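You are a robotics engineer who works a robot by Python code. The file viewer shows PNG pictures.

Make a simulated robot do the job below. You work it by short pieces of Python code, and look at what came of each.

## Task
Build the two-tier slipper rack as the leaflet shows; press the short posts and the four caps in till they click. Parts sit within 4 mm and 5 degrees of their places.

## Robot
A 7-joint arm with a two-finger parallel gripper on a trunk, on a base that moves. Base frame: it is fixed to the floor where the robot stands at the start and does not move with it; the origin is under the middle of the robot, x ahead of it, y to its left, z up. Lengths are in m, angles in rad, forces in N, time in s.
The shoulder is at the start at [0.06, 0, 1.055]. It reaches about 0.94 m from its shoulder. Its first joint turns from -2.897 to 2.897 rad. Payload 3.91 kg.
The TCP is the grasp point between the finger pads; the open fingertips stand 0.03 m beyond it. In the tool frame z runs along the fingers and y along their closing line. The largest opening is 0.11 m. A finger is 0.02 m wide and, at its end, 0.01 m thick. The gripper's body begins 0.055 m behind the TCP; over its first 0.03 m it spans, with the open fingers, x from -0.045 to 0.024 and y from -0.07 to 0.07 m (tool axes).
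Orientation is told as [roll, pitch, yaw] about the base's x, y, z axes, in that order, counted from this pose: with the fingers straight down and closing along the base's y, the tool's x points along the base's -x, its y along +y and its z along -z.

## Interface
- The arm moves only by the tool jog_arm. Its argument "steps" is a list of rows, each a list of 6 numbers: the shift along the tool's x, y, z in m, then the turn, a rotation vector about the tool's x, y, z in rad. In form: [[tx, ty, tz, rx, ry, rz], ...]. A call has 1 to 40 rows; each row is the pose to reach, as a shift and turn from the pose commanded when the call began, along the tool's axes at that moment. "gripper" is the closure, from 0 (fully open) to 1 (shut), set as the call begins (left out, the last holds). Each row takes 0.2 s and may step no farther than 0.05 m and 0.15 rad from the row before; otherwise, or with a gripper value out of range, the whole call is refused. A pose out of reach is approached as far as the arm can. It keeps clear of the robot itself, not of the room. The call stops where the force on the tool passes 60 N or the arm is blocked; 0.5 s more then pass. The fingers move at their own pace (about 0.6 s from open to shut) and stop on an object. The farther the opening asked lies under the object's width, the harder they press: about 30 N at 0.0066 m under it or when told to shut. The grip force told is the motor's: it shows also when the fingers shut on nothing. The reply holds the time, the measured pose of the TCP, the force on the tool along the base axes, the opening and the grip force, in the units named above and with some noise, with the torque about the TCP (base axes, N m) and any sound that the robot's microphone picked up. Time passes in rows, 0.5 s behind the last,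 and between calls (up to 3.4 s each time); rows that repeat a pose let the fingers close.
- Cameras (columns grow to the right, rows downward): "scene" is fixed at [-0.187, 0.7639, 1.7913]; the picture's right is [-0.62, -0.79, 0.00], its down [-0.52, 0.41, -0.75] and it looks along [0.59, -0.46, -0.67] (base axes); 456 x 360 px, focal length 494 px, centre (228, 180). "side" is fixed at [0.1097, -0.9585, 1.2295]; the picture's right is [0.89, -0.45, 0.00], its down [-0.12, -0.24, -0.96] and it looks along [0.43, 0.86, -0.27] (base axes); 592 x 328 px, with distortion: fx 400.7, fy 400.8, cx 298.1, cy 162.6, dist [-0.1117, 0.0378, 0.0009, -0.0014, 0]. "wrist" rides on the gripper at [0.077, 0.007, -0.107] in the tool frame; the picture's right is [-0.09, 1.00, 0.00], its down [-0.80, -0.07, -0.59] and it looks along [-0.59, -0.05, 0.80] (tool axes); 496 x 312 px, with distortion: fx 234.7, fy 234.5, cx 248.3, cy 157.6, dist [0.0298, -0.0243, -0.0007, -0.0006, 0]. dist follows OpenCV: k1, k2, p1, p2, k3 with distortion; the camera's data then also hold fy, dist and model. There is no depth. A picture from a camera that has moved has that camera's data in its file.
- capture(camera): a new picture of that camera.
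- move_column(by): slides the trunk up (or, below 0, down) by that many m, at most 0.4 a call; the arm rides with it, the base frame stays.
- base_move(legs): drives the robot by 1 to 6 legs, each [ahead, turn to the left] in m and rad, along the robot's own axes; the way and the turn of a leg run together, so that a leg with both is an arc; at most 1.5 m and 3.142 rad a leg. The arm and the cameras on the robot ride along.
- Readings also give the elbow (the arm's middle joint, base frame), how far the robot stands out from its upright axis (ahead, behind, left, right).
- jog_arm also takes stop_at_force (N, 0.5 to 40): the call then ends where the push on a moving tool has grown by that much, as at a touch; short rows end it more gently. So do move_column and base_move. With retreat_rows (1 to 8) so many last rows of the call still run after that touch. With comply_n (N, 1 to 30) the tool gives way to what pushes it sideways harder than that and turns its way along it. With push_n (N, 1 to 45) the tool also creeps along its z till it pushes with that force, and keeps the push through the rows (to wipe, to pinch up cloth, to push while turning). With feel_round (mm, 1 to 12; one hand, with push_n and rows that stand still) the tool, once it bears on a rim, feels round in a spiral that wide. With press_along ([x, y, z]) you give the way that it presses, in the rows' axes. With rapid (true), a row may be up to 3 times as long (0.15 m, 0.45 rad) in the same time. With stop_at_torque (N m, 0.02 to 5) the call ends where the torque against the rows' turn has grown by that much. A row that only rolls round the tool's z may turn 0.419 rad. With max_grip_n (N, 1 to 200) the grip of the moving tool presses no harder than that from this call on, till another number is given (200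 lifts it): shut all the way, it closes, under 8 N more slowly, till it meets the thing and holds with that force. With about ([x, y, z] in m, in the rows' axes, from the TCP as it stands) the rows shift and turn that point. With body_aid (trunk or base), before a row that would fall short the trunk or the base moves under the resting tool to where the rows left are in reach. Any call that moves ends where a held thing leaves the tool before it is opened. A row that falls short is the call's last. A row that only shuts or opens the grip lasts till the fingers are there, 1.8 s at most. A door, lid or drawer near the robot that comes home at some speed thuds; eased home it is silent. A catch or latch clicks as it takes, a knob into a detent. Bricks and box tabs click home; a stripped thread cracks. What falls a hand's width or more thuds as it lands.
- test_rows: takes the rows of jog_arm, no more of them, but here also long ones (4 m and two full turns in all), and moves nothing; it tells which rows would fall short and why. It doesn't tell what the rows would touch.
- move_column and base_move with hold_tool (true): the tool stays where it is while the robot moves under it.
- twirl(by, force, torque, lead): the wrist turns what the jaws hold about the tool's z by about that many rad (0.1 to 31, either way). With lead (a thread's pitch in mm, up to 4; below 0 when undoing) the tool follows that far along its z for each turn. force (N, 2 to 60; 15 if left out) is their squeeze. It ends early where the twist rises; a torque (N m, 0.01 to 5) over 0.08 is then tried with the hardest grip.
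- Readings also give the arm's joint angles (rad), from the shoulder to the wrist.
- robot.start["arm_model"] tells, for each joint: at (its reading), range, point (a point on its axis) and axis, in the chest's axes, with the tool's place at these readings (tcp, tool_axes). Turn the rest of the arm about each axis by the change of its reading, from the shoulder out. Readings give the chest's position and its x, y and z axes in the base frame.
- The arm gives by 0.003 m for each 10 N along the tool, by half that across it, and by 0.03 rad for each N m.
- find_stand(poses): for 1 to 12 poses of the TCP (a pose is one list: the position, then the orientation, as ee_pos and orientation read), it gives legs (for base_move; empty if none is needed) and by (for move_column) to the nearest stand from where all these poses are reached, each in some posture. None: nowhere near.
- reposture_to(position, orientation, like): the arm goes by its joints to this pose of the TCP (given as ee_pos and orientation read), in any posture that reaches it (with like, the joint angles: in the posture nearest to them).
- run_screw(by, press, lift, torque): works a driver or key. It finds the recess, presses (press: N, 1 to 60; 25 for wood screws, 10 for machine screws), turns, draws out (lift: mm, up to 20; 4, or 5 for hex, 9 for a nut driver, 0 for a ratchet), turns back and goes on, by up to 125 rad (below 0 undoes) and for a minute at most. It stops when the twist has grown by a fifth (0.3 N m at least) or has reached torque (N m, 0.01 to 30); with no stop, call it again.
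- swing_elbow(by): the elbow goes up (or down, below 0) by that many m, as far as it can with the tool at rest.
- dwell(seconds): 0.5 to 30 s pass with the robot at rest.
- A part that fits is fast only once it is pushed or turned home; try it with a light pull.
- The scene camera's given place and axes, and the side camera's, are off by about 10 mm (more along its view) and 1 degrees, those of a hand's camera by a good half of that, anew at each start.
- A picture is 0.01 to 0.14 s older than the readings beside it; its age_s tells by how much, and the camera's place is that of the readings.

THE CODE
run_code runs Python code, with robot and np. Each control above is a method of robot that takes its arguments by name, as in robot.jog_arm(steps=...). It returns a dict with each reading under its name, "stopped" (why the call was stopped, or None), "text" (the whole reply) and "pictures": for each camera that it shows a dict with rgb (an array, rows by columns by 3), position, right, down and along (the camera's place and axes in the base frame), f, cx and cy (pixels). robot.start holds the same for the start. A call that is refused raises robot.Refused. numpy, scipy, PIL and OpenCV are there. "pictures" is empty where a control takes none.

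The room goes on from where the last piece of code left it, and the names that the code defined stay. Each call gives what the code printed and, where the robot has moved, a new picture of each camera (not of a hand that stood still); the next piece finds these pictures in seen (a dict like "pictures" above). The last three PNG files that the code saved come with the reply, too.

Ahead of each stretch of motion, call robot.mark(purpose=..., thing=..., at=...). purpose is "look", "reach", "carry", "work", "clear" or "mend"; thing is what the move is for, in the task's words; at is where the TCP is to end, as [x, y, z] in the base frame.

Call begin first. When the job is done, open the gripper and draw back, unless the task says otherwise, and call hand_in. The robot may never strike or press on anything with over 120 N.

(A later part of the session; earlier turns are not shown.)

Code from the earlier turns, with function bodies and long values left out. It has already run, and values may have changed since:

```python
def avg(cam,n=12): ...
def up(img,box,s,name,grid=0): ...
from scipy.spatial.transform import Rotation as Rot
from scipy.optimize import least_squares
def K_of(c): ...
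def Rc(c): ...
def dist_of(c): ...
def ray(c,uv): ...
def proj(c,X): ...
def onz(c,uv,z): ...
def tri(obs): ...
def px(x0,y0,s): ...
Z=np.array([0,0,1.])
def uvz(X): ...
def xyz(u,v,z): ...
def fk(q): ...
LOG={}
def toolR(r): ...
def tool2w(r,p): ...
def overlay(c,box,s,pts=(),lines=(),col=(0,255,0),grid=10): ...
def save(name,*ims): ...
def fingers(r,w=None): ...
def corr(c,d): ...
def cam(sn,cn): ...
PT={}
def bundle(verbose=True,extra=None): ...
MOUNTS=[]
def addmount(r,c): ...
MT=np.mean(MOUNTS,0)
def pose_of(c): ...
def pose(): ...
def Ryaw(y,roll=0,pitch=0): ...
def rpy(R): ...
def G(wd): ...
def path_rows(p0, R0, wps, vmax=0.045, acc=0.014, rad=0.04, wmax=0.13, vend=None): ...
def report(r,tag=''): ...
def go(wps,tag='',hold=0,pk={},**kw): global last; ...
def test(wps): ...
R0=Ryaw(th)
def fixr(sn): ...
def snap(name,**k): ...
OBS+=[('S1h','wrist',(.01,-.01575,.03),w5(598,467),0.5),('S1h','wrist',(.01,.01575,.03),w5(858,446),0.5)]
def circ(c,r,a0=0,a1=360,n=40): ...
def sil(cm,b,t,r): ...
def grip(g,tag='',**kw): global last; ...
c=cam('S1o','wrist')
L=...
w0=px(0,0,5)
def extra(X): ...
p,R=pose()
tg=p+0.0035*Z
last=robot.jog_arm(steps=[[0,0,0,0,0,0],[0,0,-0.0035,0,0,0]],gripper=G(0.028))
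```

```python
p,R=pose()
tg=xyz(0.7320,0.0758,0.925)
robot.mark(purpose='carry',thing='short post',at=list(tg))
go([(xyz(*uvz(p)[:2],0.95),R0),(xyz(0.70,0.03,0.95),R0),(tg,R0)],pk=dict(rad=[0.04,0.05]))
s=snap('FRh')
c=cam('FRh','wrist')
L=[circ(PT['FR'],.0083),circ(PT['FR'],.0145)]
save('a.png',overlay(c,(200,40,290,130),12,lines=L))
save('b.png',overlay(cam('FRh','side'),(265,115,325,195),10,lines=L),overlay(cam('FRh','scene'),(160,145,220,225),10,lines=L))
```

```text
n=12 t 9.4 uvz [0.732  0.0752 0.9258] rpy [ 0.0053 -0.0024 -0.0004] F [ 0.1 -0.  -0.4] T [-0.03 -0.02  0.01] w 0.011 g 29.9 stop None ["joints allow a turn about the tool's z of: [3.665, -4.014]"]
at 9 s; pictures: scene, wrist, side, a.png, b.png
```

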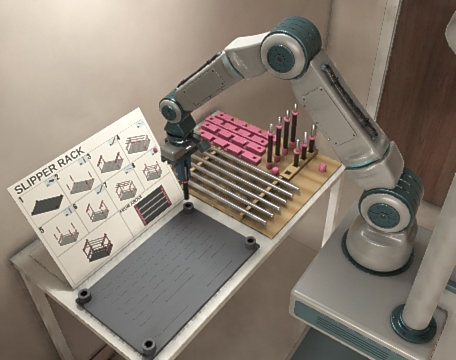

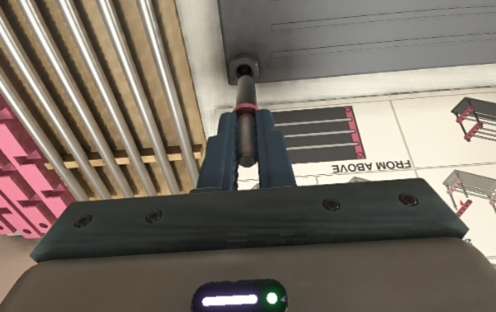

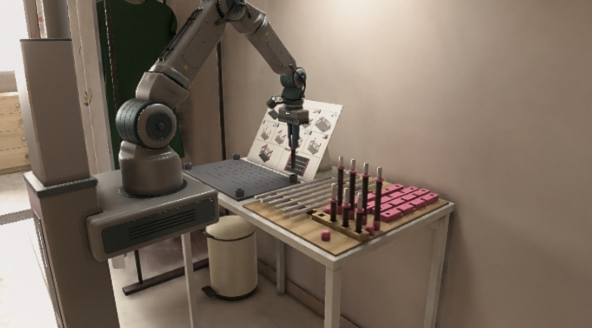

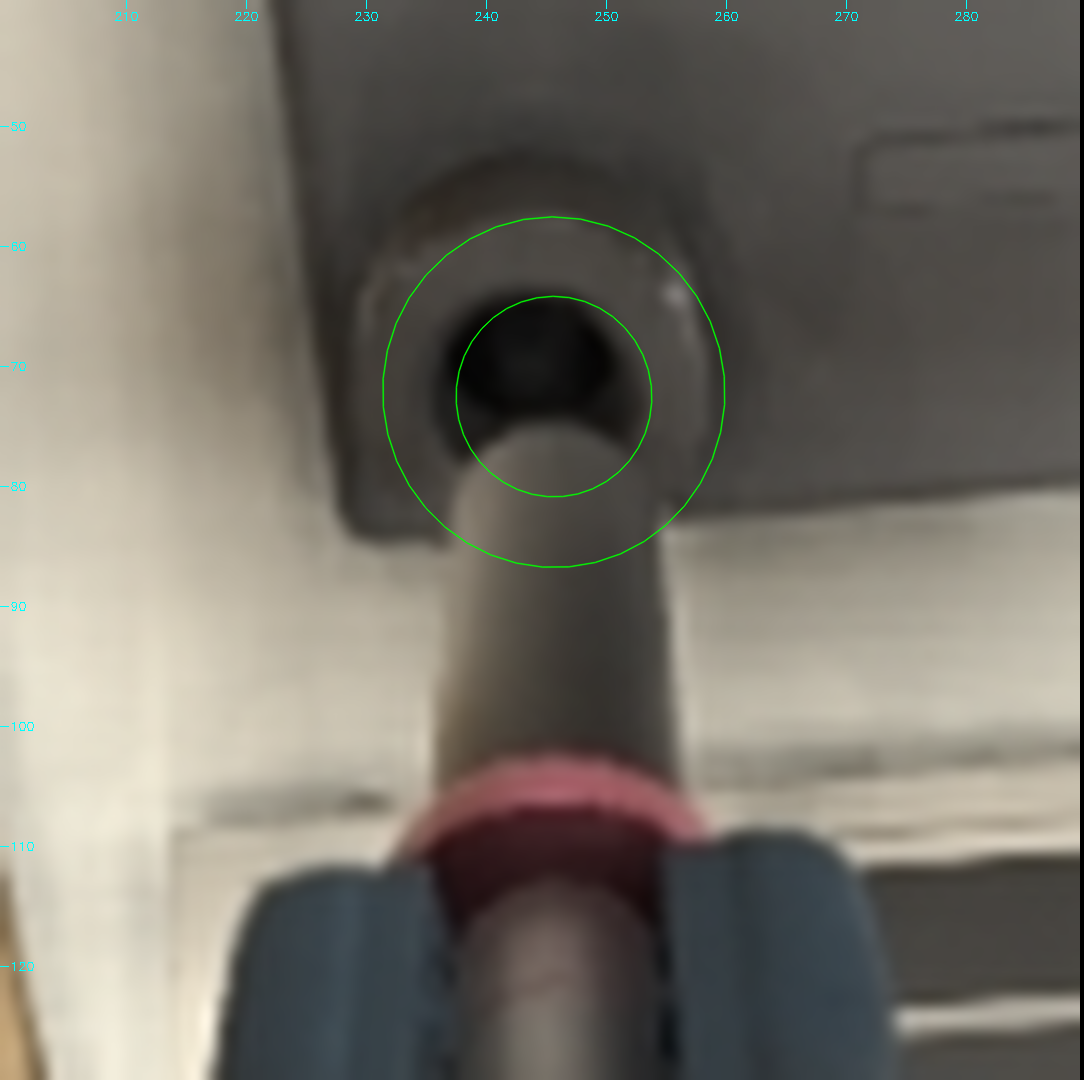

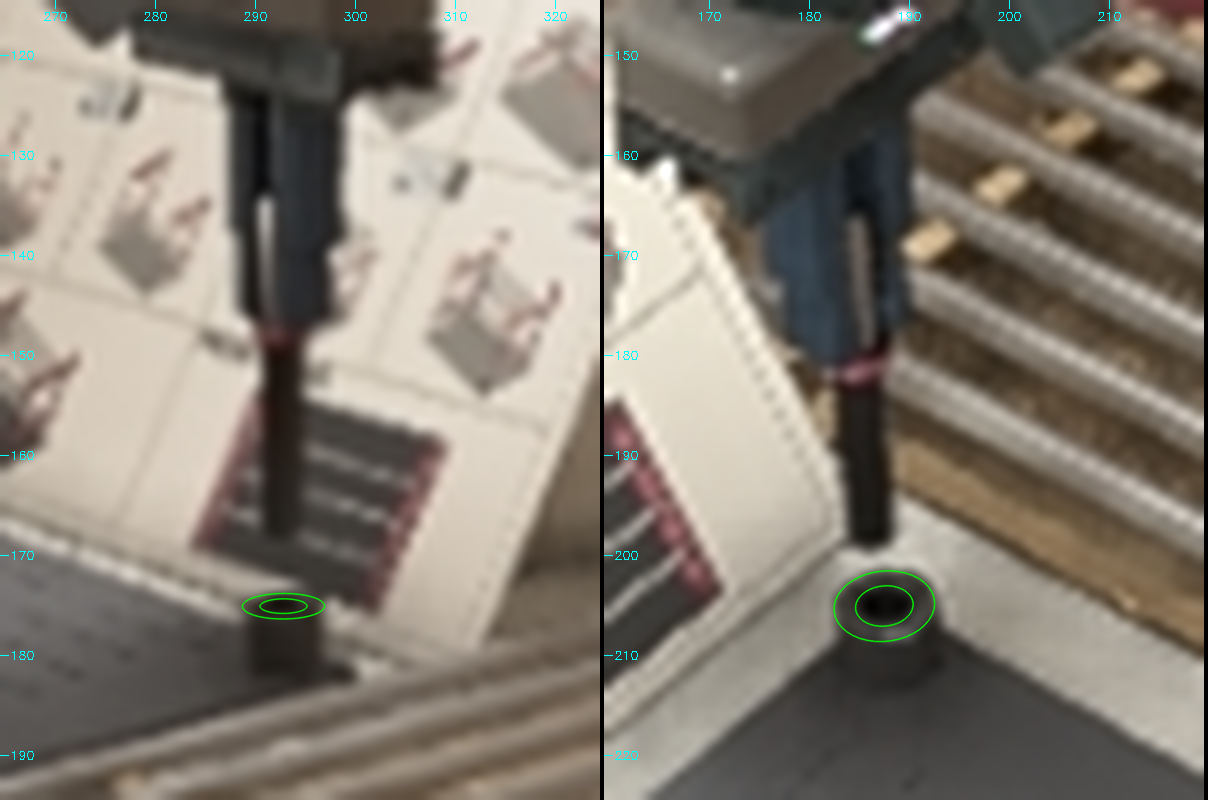

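```python
from scipy.ndimage import map_coordinates, spline_filter
def efit(views,model,x0,prior=None,rng=(2.5,1.5,1.2),minG=3,verbose=True):
    # views: list of cams; model(x,cam)-> list of polylines ; prior: sd per parameter
    x=np.array(x0,float); x0=x.copy()
    ims=[[spline_filter(np.sqrt(c['rgb'][...,k].astype(float))*16,3) for k in range(3)] for c in views]
    for rg in rng:
        data=[]
        for c,im in zip(views,ims):
            Ps=[proj(c,L) for L in model(x,c)]
            N=np.vstack([(lambda t:np.stack([-t[:,1],t[:,0]],1)/np.linalg.norm(t,axis=1)[:,None])(np.gradient(P,axis=0)) for P in Ps]); P=np.vstack(Ps)
            t=np.arange(-rg,rg+.01,0.1)
            def samp(off):
                q=P[:,None,:]+(t+off)[None,:,None]*N[:,None,:]
                return np.stack([map_coordinates(i,[q[...,1],q[...,0]],order=3,prefilter=False,mode='nearest') for i in im],-1)
            g=np.linalg.norm(samp(.5)-samp(-.5),axis=-1)/np.sqrt(3)
            j=g.argmax(1); gm=g.max(1); H_,W_=c['rgb'].shape[:2]
            ok=(j>0)&(j<len(t)-1)&(gm>minG)&(P[:,0]>1)&(P[:,0]<W_-2)&(P[:,1]>1)&(P[:,1]<H_-2)
            data.append((P+t[j][:,None]*N,N,ok*np.minimum(gm/10,1)))
        def res(x_):
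            out=[]
            for c,(E,N,wt) in zip(views,data):
                P=np.vstack([proj(c,L) for L in model(x_,c)]); out.append(((P-E)*N).sum(1)*wt/0.3)
            if prior is not None: out.append((x_-x0)/np.array(prior))
            return np.concatenate(out)
        s=least_squares(res,x,loss='soft_l1',x_scale=0.001); x=s.x
    if verbose: print('efit',x,'n',sum((d[2]>0).sum() for d in data),'/',sum(len(d[2]) for d in data),'rms px',round(0.3*np.sqrt(np.mean(s.fun**2)),2))
    return x
c=cam('FRh','wrist'); p,R=pose()
msock=lambda z: (lambda x,c:[circ(xyz(x[0],x[1],z),x[2],60,300,30)])
xs=efit([c],msock(0.7886),[0.7313,0.0743,0.0085],[.01,.01,.001])
def tcirc(p,R,ctr,r,a0=0,a1=360,n=30):
    t=np.radians(np.linspace(a0,a1,n)); return p+(np.array(ctr)+r*np.stack([-np.cos(t),np.sin(t),0*t],1))@R.T
def mpost(p,R):
    def m(x,c):
        top=np.array([x[0],x[1],0.0333]); bot=np.array([x[2],x[3],0.1112])
        f=lambda t:p+R@(top+(bot-top)*t)
        return [tcirc(p,R,top,x[4],140,220,12),tcirc(p,R,top+[0,0,.004],x[4],120,240,16)]+sil(c,f(.25),f(.9),x[5])+[tcirc(p,R,bot-[0,0,.002],x[5],120,240,16)]
    return m
xp=efit([c],mpost(p,R),[0.001,0,0.001,0,.0112,.008],[.01,.01,.01,.01,.0003,.0005])
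print('tip',uvz(p+R@[xp[2],xp[3],.1112]),'collar',uvz(p+R@[xp[0],xp[1],.0333]))
save('a.png',overlay(c,(200,40,290,130),12,lines=msock(0.7886)(xs,c)+mpost(p,R)(xp,c)))
print(np.mean(MOUNTS,0),np.std(MOUNTS,0),MT)
```

```text
efit [0.7315 0.0742 0.0087] n 28 / 30 rms px 0.41
efit [ 0.0001  0.     -0.0001 -0.0005  0.0113  0.0079] n 59 / 68 rms px 0.34
tip [0.7323 0.0753 0.8146] collar [0.732  0.0754 0.8925]
[ 0.0764  0.0071 -0.1071 -0.4815 -0.5254  1.5961] [0.0008 0.0007 0.0004 0.0015 0.0013 0.0006] [ 0.0772  0.0074 -0.1072 -0.4807 -0.5265  1.5959]
at 9 s; pictures: a.png
```

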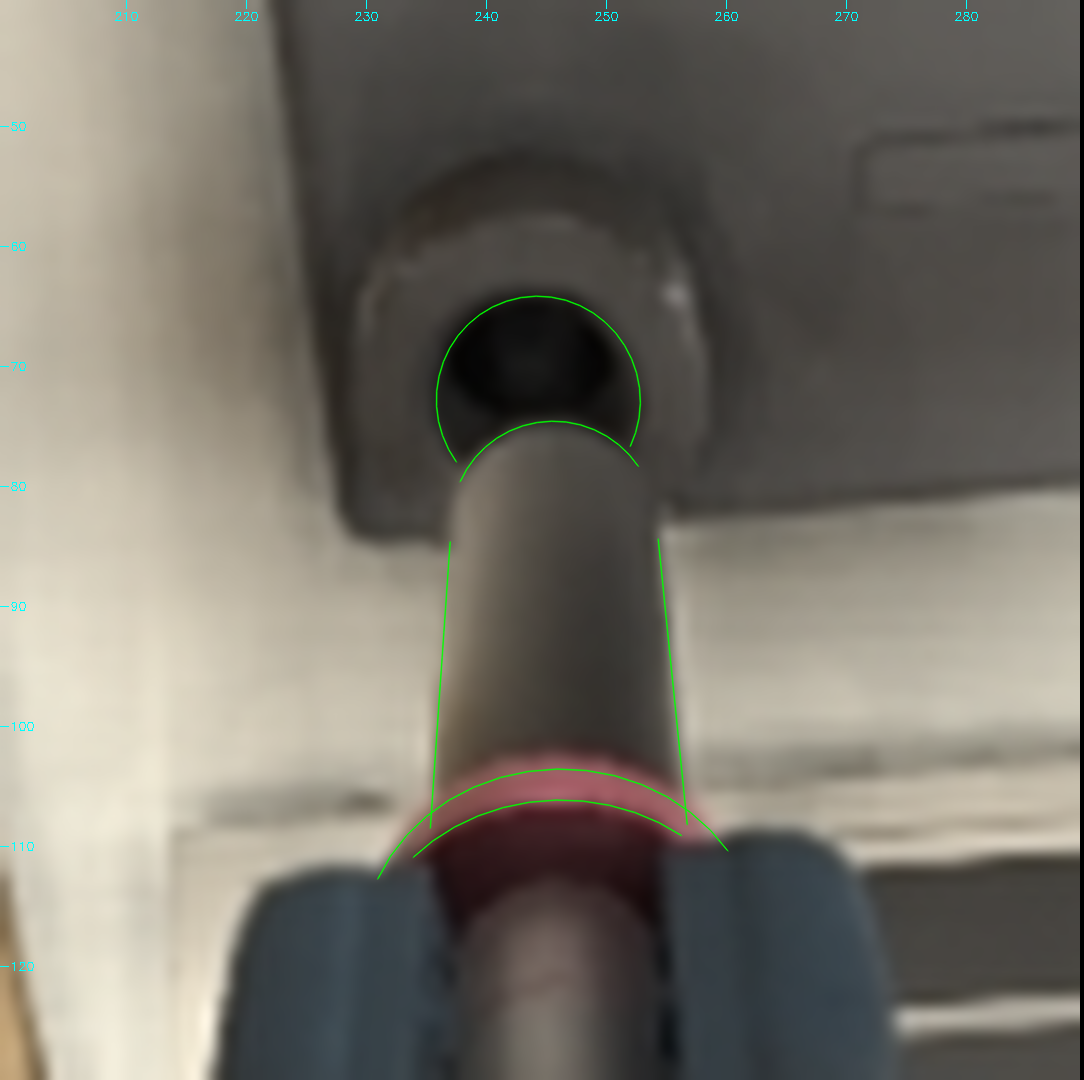

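```python
def tcp_for(X,tp,R=None):
    R=R0 if R is None else R
    return np.array(X)-R@np.array(tp)
tip=np.array([0.0002,-0.0005,0.1112])
SOCK={'FR':np.array([0.7315,0.0742])}
def lower(X_hi,X_lo,tp,force,step=0.004,R=None,tag='lower',first=0.008,**kw):
    # centre the point tp over X_hi, then go straight down to X_lo in short rows until a touch
    global last
    R=R0 if R is None else R
    p0,Rn=pose(); A=tcp_for(X_hi,tp,R); B=tcp_for(X_lo,tp,R); rv=Rot.from_matrix(Rn.T@R).as_rotvec()
    n1=max(1,int(np.ceil(np.linalg.norm(A-p0)/first))); n2=max(1,int(np.ceil(np.linalg.norm(B-A)/step)))
    rows=[np.r_[Rn.T@(A-p0)*(i+1)/n1,rv*(i+1)/n1] for i in range(n1)]+[np.r_[Rn.T@(A+(B-A)*(i+1)/n2-p0),rv] for i in range(n2)]
    last=robot.jog_arm(steps=[list(map(float,r)) for r in rows],stop_at_force=force,**kw)
    p,Rr=report(last,tag); print('   point at',uvz(p+Rr@tp)); return p,Rr
u,v=SOCK['FR']
robot.mark(purpose='work',thing='short post',at=list(tcp_for(xyz(u,v,0.768),tip)))
lower(xyz(u,v,0.80),xyz(u,v,0.764),tip,6)
s=snap('FRi')
save('a.png',overlay(cam('FRi','wrist'),(200,40,290,130),8),overlay(cam('FRi','side'),(265,125,325,195),10))
```

```text
lower t 12.8 uvz [0.7304 0.0736 0.8779] rpy [-0.0007  0.0026 -0.0007] F [ 0.2 -0.6 -1. ] T [-0.   -0.05 -0.02] w 0.011 g 29.9 stop stopped in row 12: the force on the tool changed by as much as was asked; the commanded pose now lies on the row's line, as far along as the tool got ["joints allow a turn about the tool's z of: [3.665, -4.014]", 'heard: snap', "stopped in row 12: the force on the tool changed by as much as was asked; the commanded pose now lies on the row's line, as far along as the tool got"]
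   point at [0.73   0.073  0.7667]
at 13 s; pictures: scene, wrist, side, a.png
```

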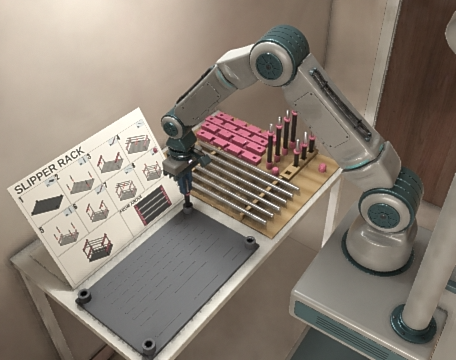

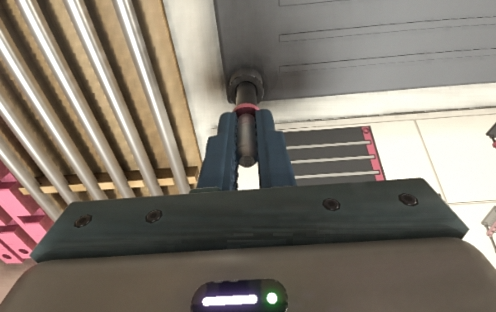

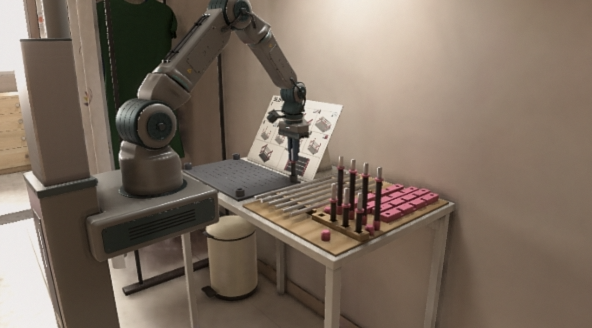

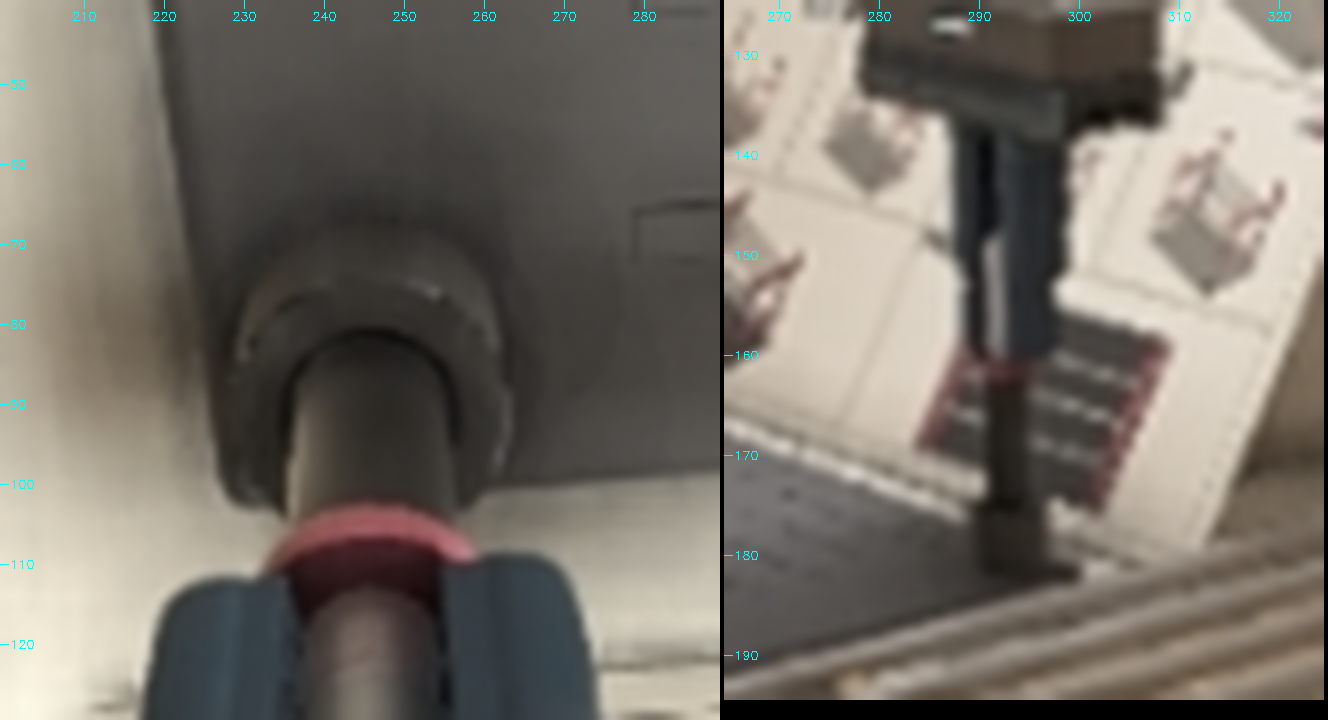

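```python
def jog(rows,tag='',**kw):
    global last
    last=robot.jog_arm(steps=[list(map(float,r))+[0]*(6-len(r)) for r in rows],**kw); return report(last,tag)
p,R=pose()
robot.mark(purpose='work',thing='short post',at=list(p))
jog([[0,0,.002],[0,0,.004],[0,0,.004]],'press')
jog([[0,0,-.003],[0,0,-.005],[0,0,-.005]],'pull')
s=snap('FRp')
save('a.png',overlay(cam('FRp','wrist'),(200,40,290,130),8),overlay(cam('FRp','side'),(265,125,325,195),10))
```

```text
press t 13.4 uvz [0.7307 0.0737 0.8778] rpy [-0.0004  0.0022 -0.0002] F [-2.  -0.2  7.1] T [-0.05  0.08  0.  ] w 0.011 g 30.2 stop None ["joints allow a turn about the tool's z of: [3.665, -4.014]"]
pull t 14.1 uvz [0.7307 0.0738 0.8779] rpy [-0.0003  0.0023 -0.0003] F [-1.2  0.2 -2. ] T [-0.   -0.02 -0.02] w 0.011 g 30.1 stop None ["joints allow a turn about the tool's z of: [3.665, -4.014]"]
at 14 s; pictures: scene, wrist, side, a.png
```

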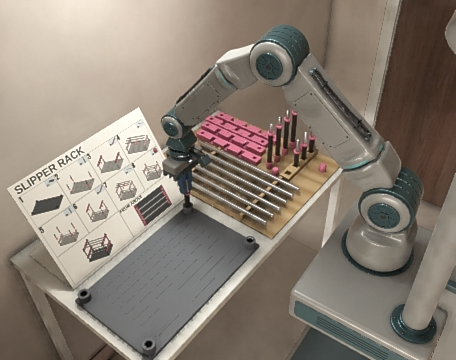

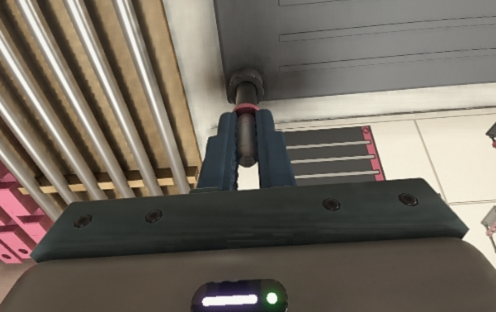

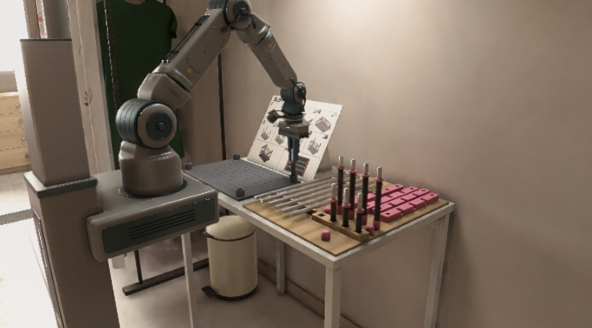

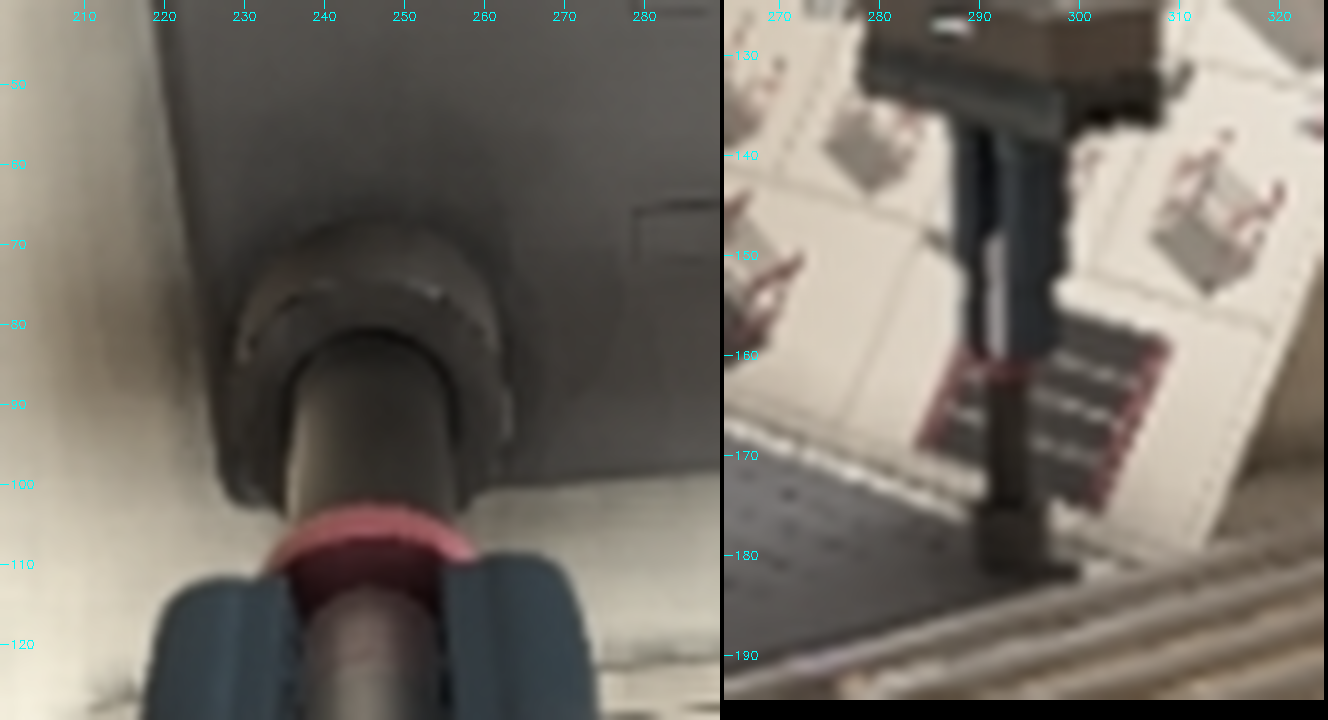

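```python
def go(wps,tag='',hold=0,pre=0,pk={},**kw):
    global last
    p0,Rn=pose()
    rows=path_rows(p0,Rn,wps,**pk); rows=[[0.]*6]*pre+rows+[rows[-1]]*hold
    last=robot.jog_arm(steps=rows,**kw)
    return report(last,tag+' n=%d'%len(rows))
def W(u,v,z,R=None): return (xyz(u,v,z),R0 if R is None else R)
p,R=pose(); u,v,_=uvz(p)
robot.mark(purpose='clear',thing='short post',at=list(xyz(u,v,0.94)))
grip(G(0.032),'open')
s=snap('FRo')
robot.mark(purpose='reach',thing='short post',at=list(xyz(0.5838,-0.2705,0.8732)))
go([W(u,v,0.965),W(0.60,-0.15,0.965),W(0.5838,-0.2705,0.955),W(0.5838,-0.2705,0.8732)],pk=dict(rad=[0.04,0.05,0.03]))
s=snap('S2o')
save('a.png',overlay(LOG['FRo']['wrist'],(190,50,310,195),6),overlay(LOG['S2o']['wrist'],(190,50,310,195),6))
```

```text
open t 14.7 uvz [0.7314 0.075  0.8789] rpy [-0.0012  0.0019  0.0003] F [-0.6  0.1  0.5] T [ 0.01 -0.02  0.03] w 0.032 g 0.1 stop None ['mean force: [0.22, -0.08, -1.07]', "joints allow a turn about the tool's z of: [3.665, -4.014]"]
 n=14 t 17.9 uvz [ 0.5829 -0.2706  0.8746] rpy [ 0.001   0.0037 -0.0004] F [-1.1 -0.4  0.4] T [-0.01  0.    0.01] w 0.032 g 0.0 stop None ["joints allow a turn about the tool's z of: [4.538, -3.316]"]
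at 18 s; pictures: scene, wrist, side, a.png
```

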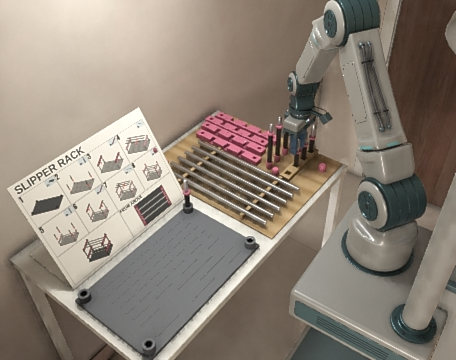

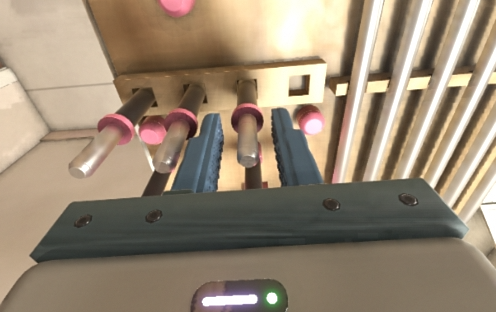

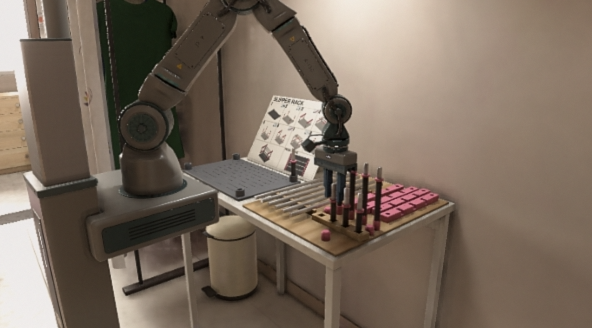

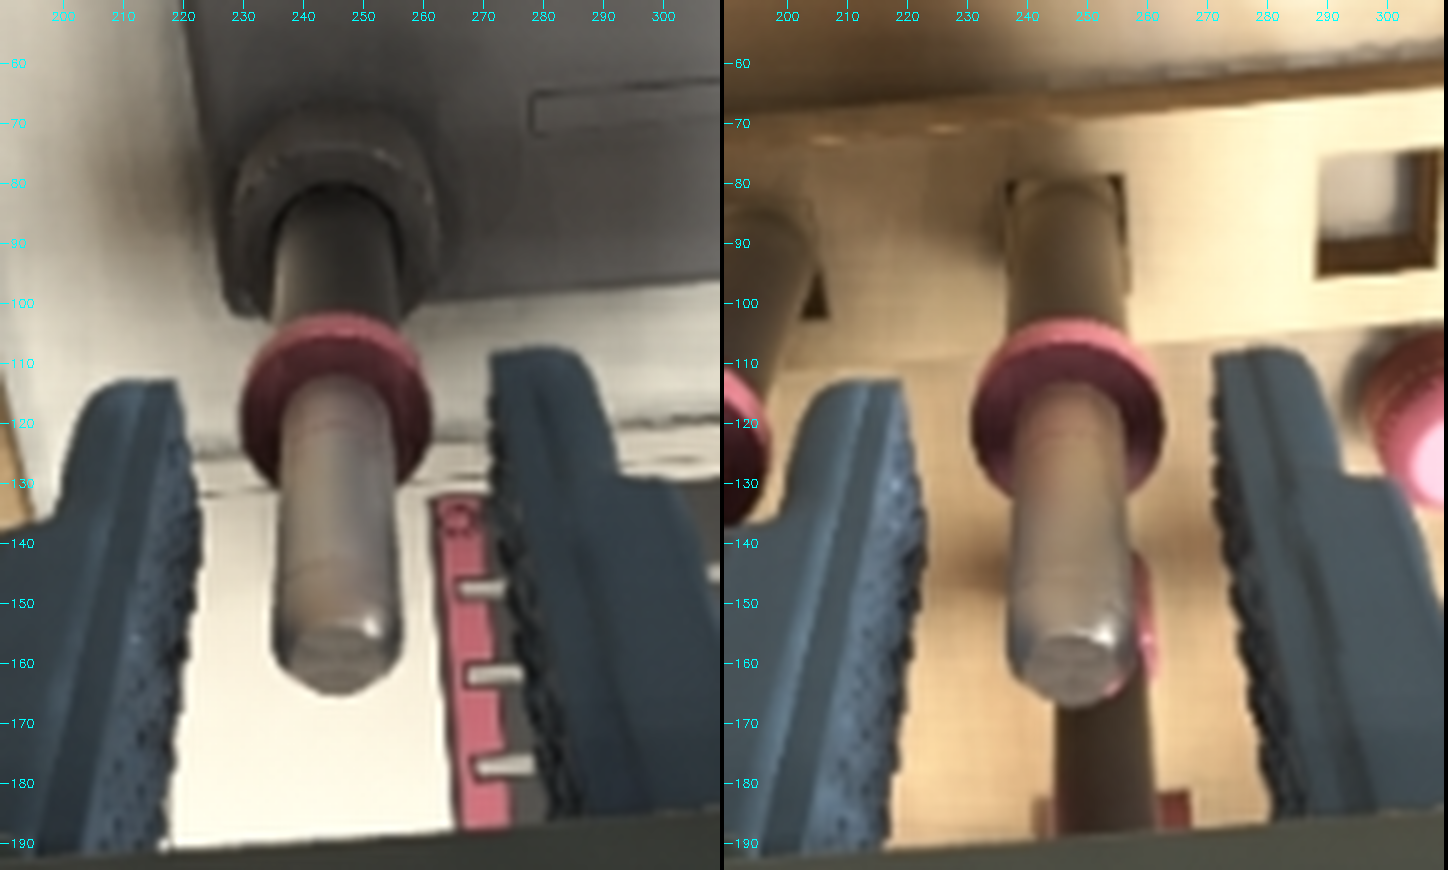

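```python
grip(1.0,'shut')
assert last['width']<0.013
p,R=pose(); u,v,zg=uvz(p); Lp=zg-0.762
tg=xyz(0.7312,0.4550,0.7886+0.026+Lp)
robot.mark(purpose='carry',thing='short post',at=list(tg))
go([W(u,v,0.955),W(0.72,0.40,0.955),(tg,R0)],pk=dict(rad=[0.04,0.05]))
def mpost(p,R,Lp):
    def m(x,c):
        top=np.array([x[0],x[1],Lp-0.0779]); bot=np.array([x[2],x[3],Lp])
        f=lambda t:p+R@(top+(bot-top)*t)
        return [tcirc(p,R,top,x[4],150,210,12),tcirc(p,R,top+[0,0,.006],x[4],130,230,16)]+sil(c,f(.3),f(.9),x[5])+[tcirc(p,R,bot-[0,0,.001],x[5],120,240,16)]
    return m
def look_socket(name,guess):
    s=snap(name); c=cam(name,'wrist'); p,R=pose()
    xs=efit([c],msock(0.7886),[guess[0],guess[1],0.0086],[.01,.01,.0003],rng=(3.5,2,1.2))
    xp=efit([c],mpost(p,R,Lp),[0.0005,0,0.0005,0,.0112,.008],[.01,.01,.01,.01,.0003,.0003])
    print('tip',uvz(p+R@[xp[2],xp[3],Lp]),'socket',xs)
    save('a.png',overlay(c,(200,40,290,130),10,lines=msock(0.7886)(xs,c)+mpost(p,R,Lp)(xp,c)))
    return xs,np.array([xp[2],xp[3],Lp])
xs,tip=look_socket('FLh',(0.7312,0.455))
```

```text
shut t 18.5 uvz [ 0.5833 -0.2707  0.8751] rpy [ 0.001   0.0038 -0.0005] F [ 0.4 -0.1  0.8] T [0.02 0.04 0.02] w 0.0109 g 29.6 stop None ['mean force: [0.03, 0.05, 0.81]', "joints allow a turn about the tool's z of: [4.538, -3.316]"]
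 n=21 t 23.3 uvz [0.7305 0.456  0.926 ] rpy [-0.001  -0.0042 -0.001 ] F [ 0.2  0.3 -0.2] T [ 0.   -0.02  0.03] w 0.0109 g 30.0 stop None ["joints allow a turn about the tool's z of: [2.443, -4.014]"]
efit [0.7324 0.4543 0.009 ] n 26 / 30 rms px 0.63
efit [ 0.     -0.0001 -0.0009 -0.0004  0.0108  0.0079] n 66 / 68 rms px 0.17
tip [0.7318 0.4555 0.8129] socket [0.7324 0.4543 0.009 ]
at 23 s; pictures: scene, wrist, side, a.png
```

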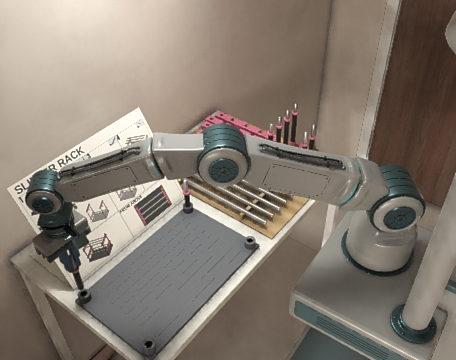

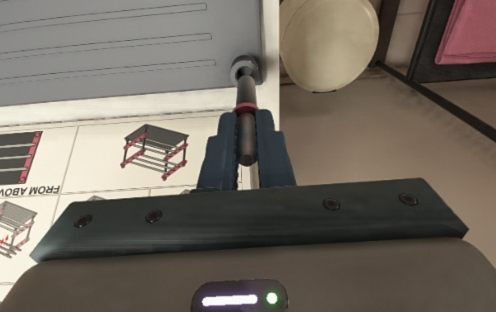

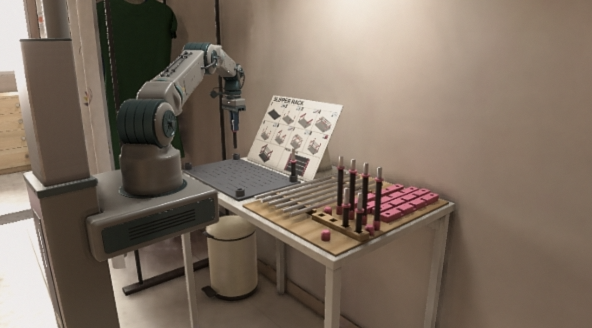

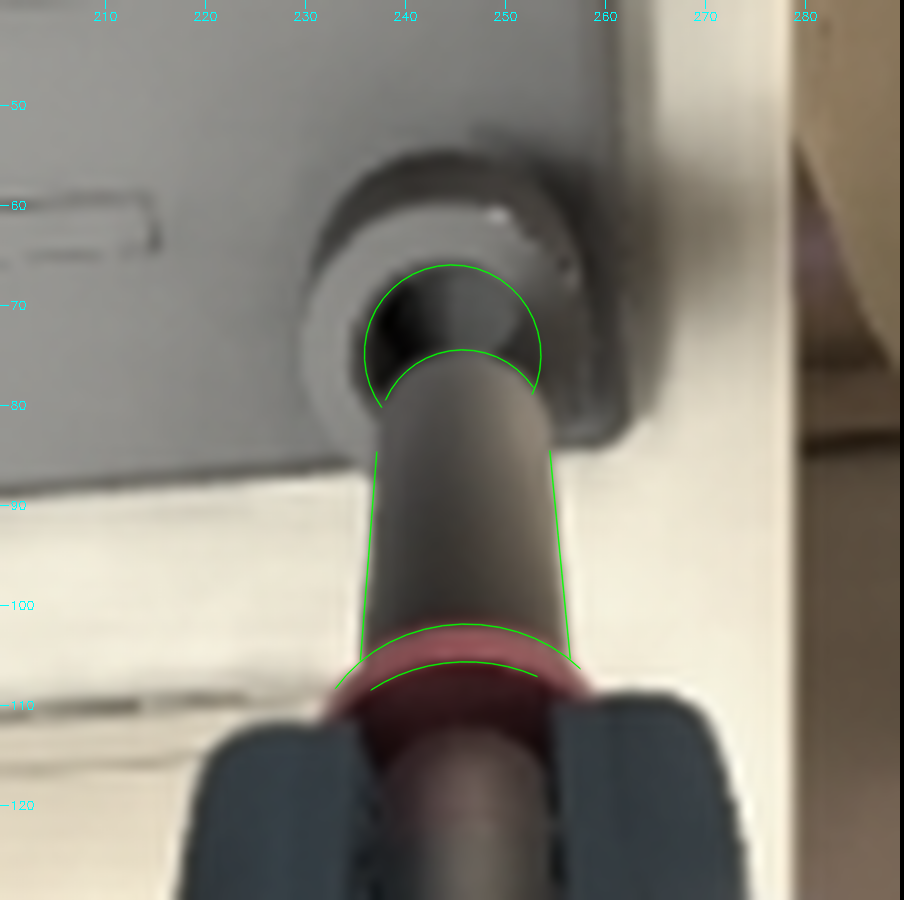

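```python
def press_post(uv,tip):
    u,v=uv
    robot.mark(purpose='work',thing='short post',at=list(tcp_for(xyz(u,v,0.7667),tip)))
    p,R=lower(xyz(u,v,0.80),xyz(u,v,0.7615),tip,10)
    return 'snap' in last['text'] or 'click' in last['text'],p,R
SOCK['FL']=np.array([0.7321,0.4542]); tip[0]=-0.0005
ok,p,R=press_post(SOCK['FL'],tip)
s=snap('FLi')
save('a.png',overlay(cam('FLi','wrist'),(200,40,290,130),8))
```

```text
lower t 26.3 uvz [0.7322 0.4545 0.8791] rpy [ 0.0028 -0.0015  0.0008] F [-0.6  0.1  7.9] T [-0.07  0.1  -0.02] w 0.0109 g 30.1 stop None ["joints allow a turn about the tool's z of: [2.443, -4.014]", 'heard: snap']
   point at [0.7328 0.4544 0.766 ]
at 26 s; pictures: scene, wrist, side, a.png
```

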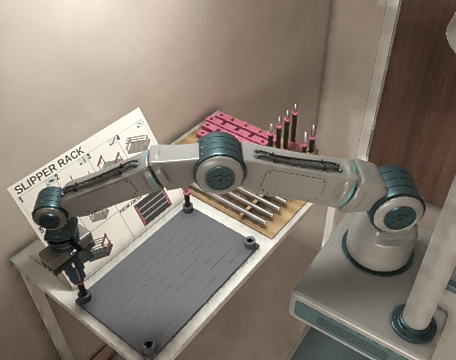

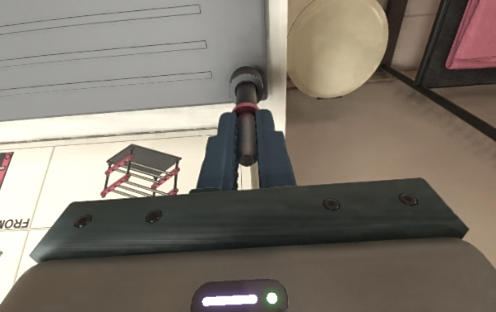

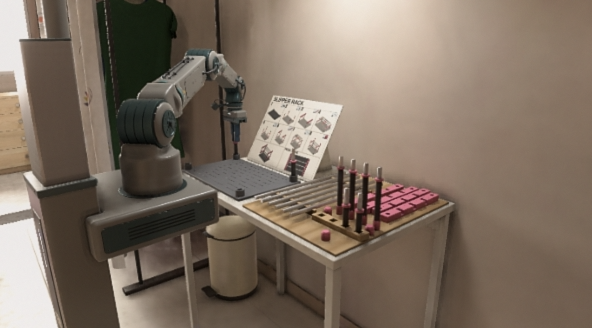

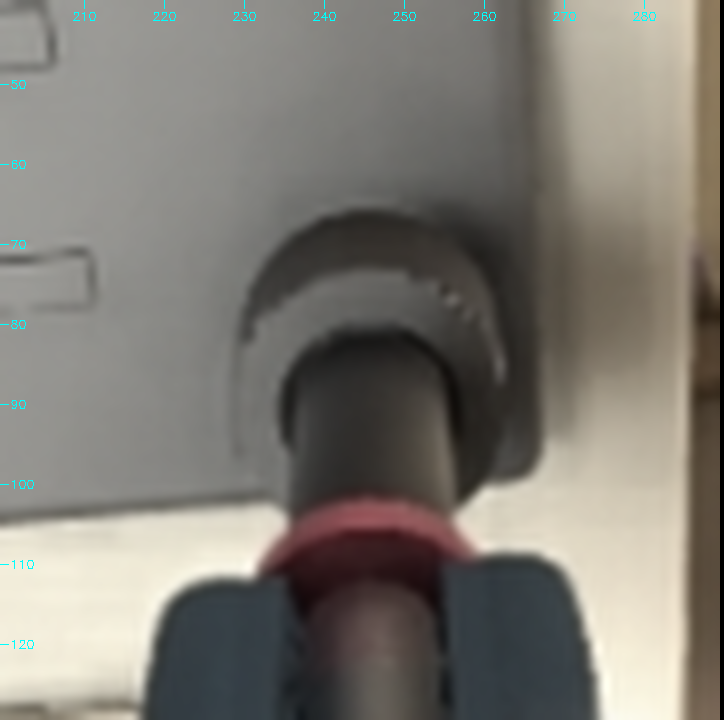

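```python
def pull(d=0.006):
    p0,_=pose()
    p,R=jog([[0,0,-d*.6],[0,0,-d],[0,0,-d]],'pull')
    return p[2]-p0[2]
dz=pull(); print('rose',dz); assert dz<0.0008
def next_short(vS,sock,name,via):
    global Lp
    p,R=pose(); u,v,_=uvz(p)
    robot.mark(purpose='clear',thing='short post',at=list(xyz(u,v,0.94)))
    grip(G(0.032),'open'); snap(name+'_prev_open')
    robot.mark(purpose='reach',thing='short post',at=list(xyz(0.5838,vS,0.8735)))
    go([W(u,v,0.965),W(0.5838,vS,0.965),W(0.5838,vS,0.8735)],pk=dict(rad=[0.045,0.045]))
    snap(name+'_o')
    grip(1.0,'shut')
    assert 0.009<last['width']<0.013
    p,R=pose(); u,v,zg=uvz(p); Lp=zg-0.762
    tg=xyz(sock[0],sock[1],0.7886+0.026+Lp)
    robot.mark(purpose='carry',thing='short post',at=list(tg))
    go([W(u,v,0.955)]+via+[(tg,R0)],pk=dict(rad=[0.04,0.05]))
    return look_socket(name,sock)
xs,tip=next_short(-0.3155,(0.5122,0.4545),'NLh',[W(0.518,0.40,0.955)])
```

```text
pull t 27.0 uvz [0.732  0.4544 0.8791] rpy [ 0.0033 -0.0028  0.0008] F [ 2.7  1.3 -2.9] T [ 0.04 -0.06  0.01] w 0.0109 g 30.2 stop None ["joints allow a turn about the tool's z of: [2.443, -4.014]"]
rose -4.3047128123197e-06
open t 27.6 uvz [0.7331 0.455  0.8811] rpy [ 0.0022 -0.0031  0.0006] F [ 0.1  0.1 -0.1] T [-0.01  0.01 -0.02] w 0.0321 g 0.1 stop None ['mean force: [0.48, 0.61, -1.44]', "joints allow a turn about the tool's z of: [2.443, -4.014]"]
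 n=23 t 32.6 uvz [ 0.5843 -0.3149  0.8752] rpy [-0.0025  0.0038 -0.0003] F [-0.7 -0.1  1.1] T [0.05 0.02 0.  ] w 0.0321 g 0.2 stop None ["joints allow a turn about the tool's z of: [4.538, -3.142]"]
shut t 33.2 uvz [ 0.5839 -0.3158  0.8754] rpy [-0.0032  0.0038  0.0015] F [-0.4  0.1  1.3] T [0.01 0.06 0.01] w 0.0108 g 29.9 stop None ['mean force: [-0.14, 0.05, 0.36]', "joints allow a turn about the tool's z of: [4.538, -3.142]"]
 n=21 t 37.9 uvz [0.5115 0.4542 0.9283] rpy [ 0.0024 -0.0028 -0.0018] F [0.6 1.4 0. ] T [ 0.01 -0.   -0.02] w 0.0108 g 30.3 stop None ["joints allow a turn about the tool's z of: [2.793, -4.712]"]
efit [0.5123 0.4553 0.0089] n 28 / 30 rms px 0.24
efit [ 0.0007 -0.0001  0.0004 -0.0006  0.011   0.0074] n 59 / 68 rms px 0.36
tip [0.5115 0.4539 0.8149] socket [0.5123 0.4553 0.0089]
at 38 s; pictures: scene, wrist, side, a.png
```

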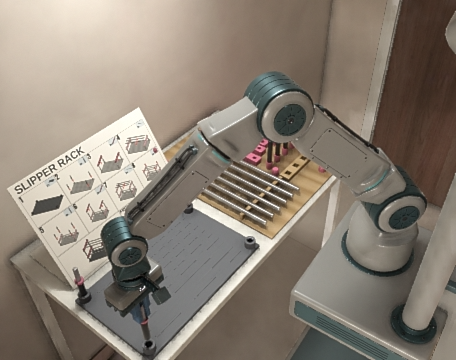

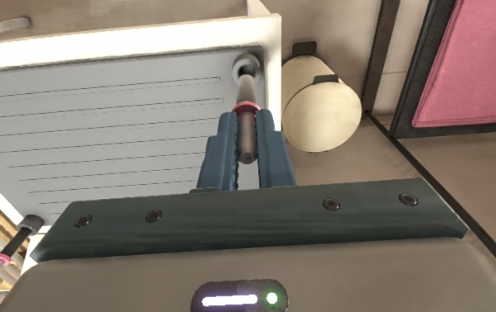

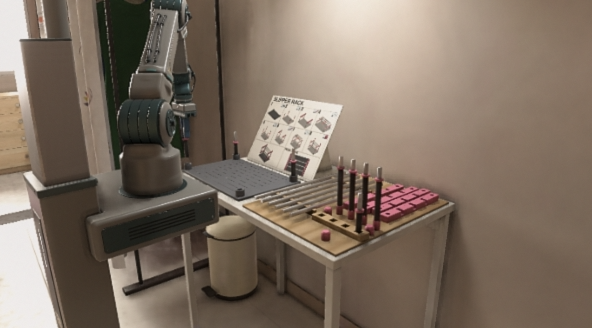

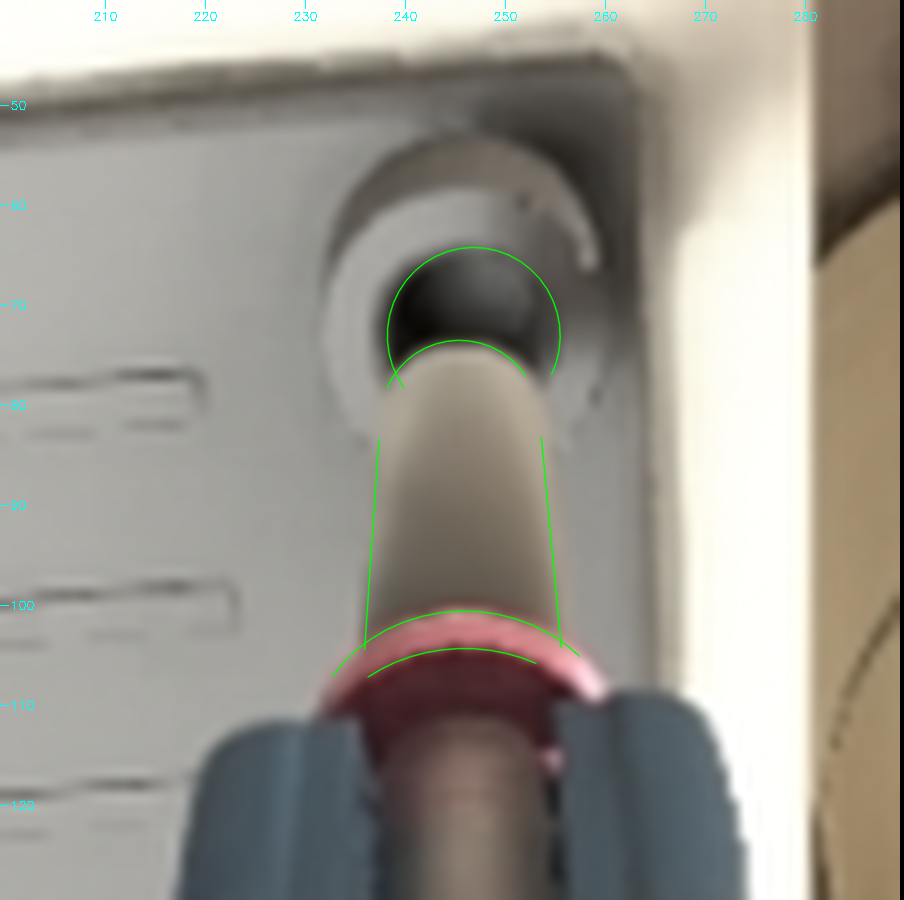

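```python
SOCK['NL']=np.array([0.5121,0.4550]); tip[:2]=[0.0003,-0.0004]
ok,p,R=press_post(SOCK['NL'],tip); assert ok and (p+R@tip)[2]<0.768
dz=pull(0.006 if last['wrist_force'][2]>5 else 0.002); print('rose',dz); assert dz<0.0008
xs,tip=next_short(-0.3604,(0.5114,0.075),'NRh',[W(0.518,0.03,0.955)])
print(last['joint angles'])
```

```text
lower t 41.3 uvz [0.5127 0.4558 0.8797] rpy [ 0.0023  0.0022 -0.0002] F [-1.4 -0.5  1.2] T [-0.04  0.07  0.02] w 0.0108 g 30.2 stop stopped in row 12: the force on the tool changed by as much as was asked; the commanded pose now lies on the row's line, as far along as the tool got ["joints allow a turn about the tool's z of: [2.793, -4.712]", 'heard: snap', "stopped in row 12: the force on the tool changed by as much as was asked; the commanded pose now lies on the row's line, as far along as the tool got"]
   point at [0.5121 0.4556 0.7663]
pull t 42.0 uvz [0.5128 0.4556 0.8798] rpy [ 0.0035  0.0034 -0.0001] F [-0.8  1.7 -4.6] T [ 0.05  0.03 -0.01] w 0.0108 g 30.2 stop None ["joints allow a turn about the tool's z of: [2.793, -4.712]"]
rose 9.766593298143889e-05
open t 43.3 uvz [0.5131 0.454  0.8796] rpy [ 0.0007  0.0021 -0.0018] F [ 0.1 -1.1  0.6] T [ 0.01 -0.   -0.01] w 0.0318 g 0.1 stop None ['mean force: [-0.33, -0.22, -0.97]', "joints allow a turn about the tool's z of: [2.793, -4.712]"]
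 n=24 t 48.4 uvz [ 0.5851 -0.3611  0.8777] rpy [-0.0005  0.0026 -0.0006] F [ 0.4 -0.8 -0.3] T [ 0.03 -0.02 -0.01] w 0.0318 g 0.0 stop None ["joints allow a turn about the tool's z of: [4.538, -3.142]"]
shut t 48.9 uvz [ 0.5847 -0.3617  0.8787] rpy [ 0.0026  0.0032 -0.0016] F [-0.5  1.2  0.5] T [0.03 0.05 0.  ] w 0.0108 g 30.1 stop None ['mean force: [-0.13, -0.33, 0.31]', "joints allow a turn about the tool's z of: [4.538, -3.142]"]
 n=14 t 52.1 uvz [0.5096 0.0775 0.9266] rpy [-0.0053 -0.0037  0.003 ] F [ 0.2 -0.  -1.2] T [-0.01  0.03 -0.01] w 0.0108 g 30.4 stop None ["joints allow a turn about the tool's z of: [3.84, -4.363]"]
efit [0.5114 0.0747 0.0091] n 25 / 30 rms px 0.32
efit [ 0.0021  0.      0.0016 -0.0001  0.0111  0.0075] n 57 / 68 rms px 0.35
tip [0.5084 0.0767 0.8099] socket [0.5114 0.0747 0.0091]
[-0.194, 0.197, 0.04, 2.433, -0.028, 0.51, 0.309]
at 52 s; pictures: scene, wrist, side, a.png
```

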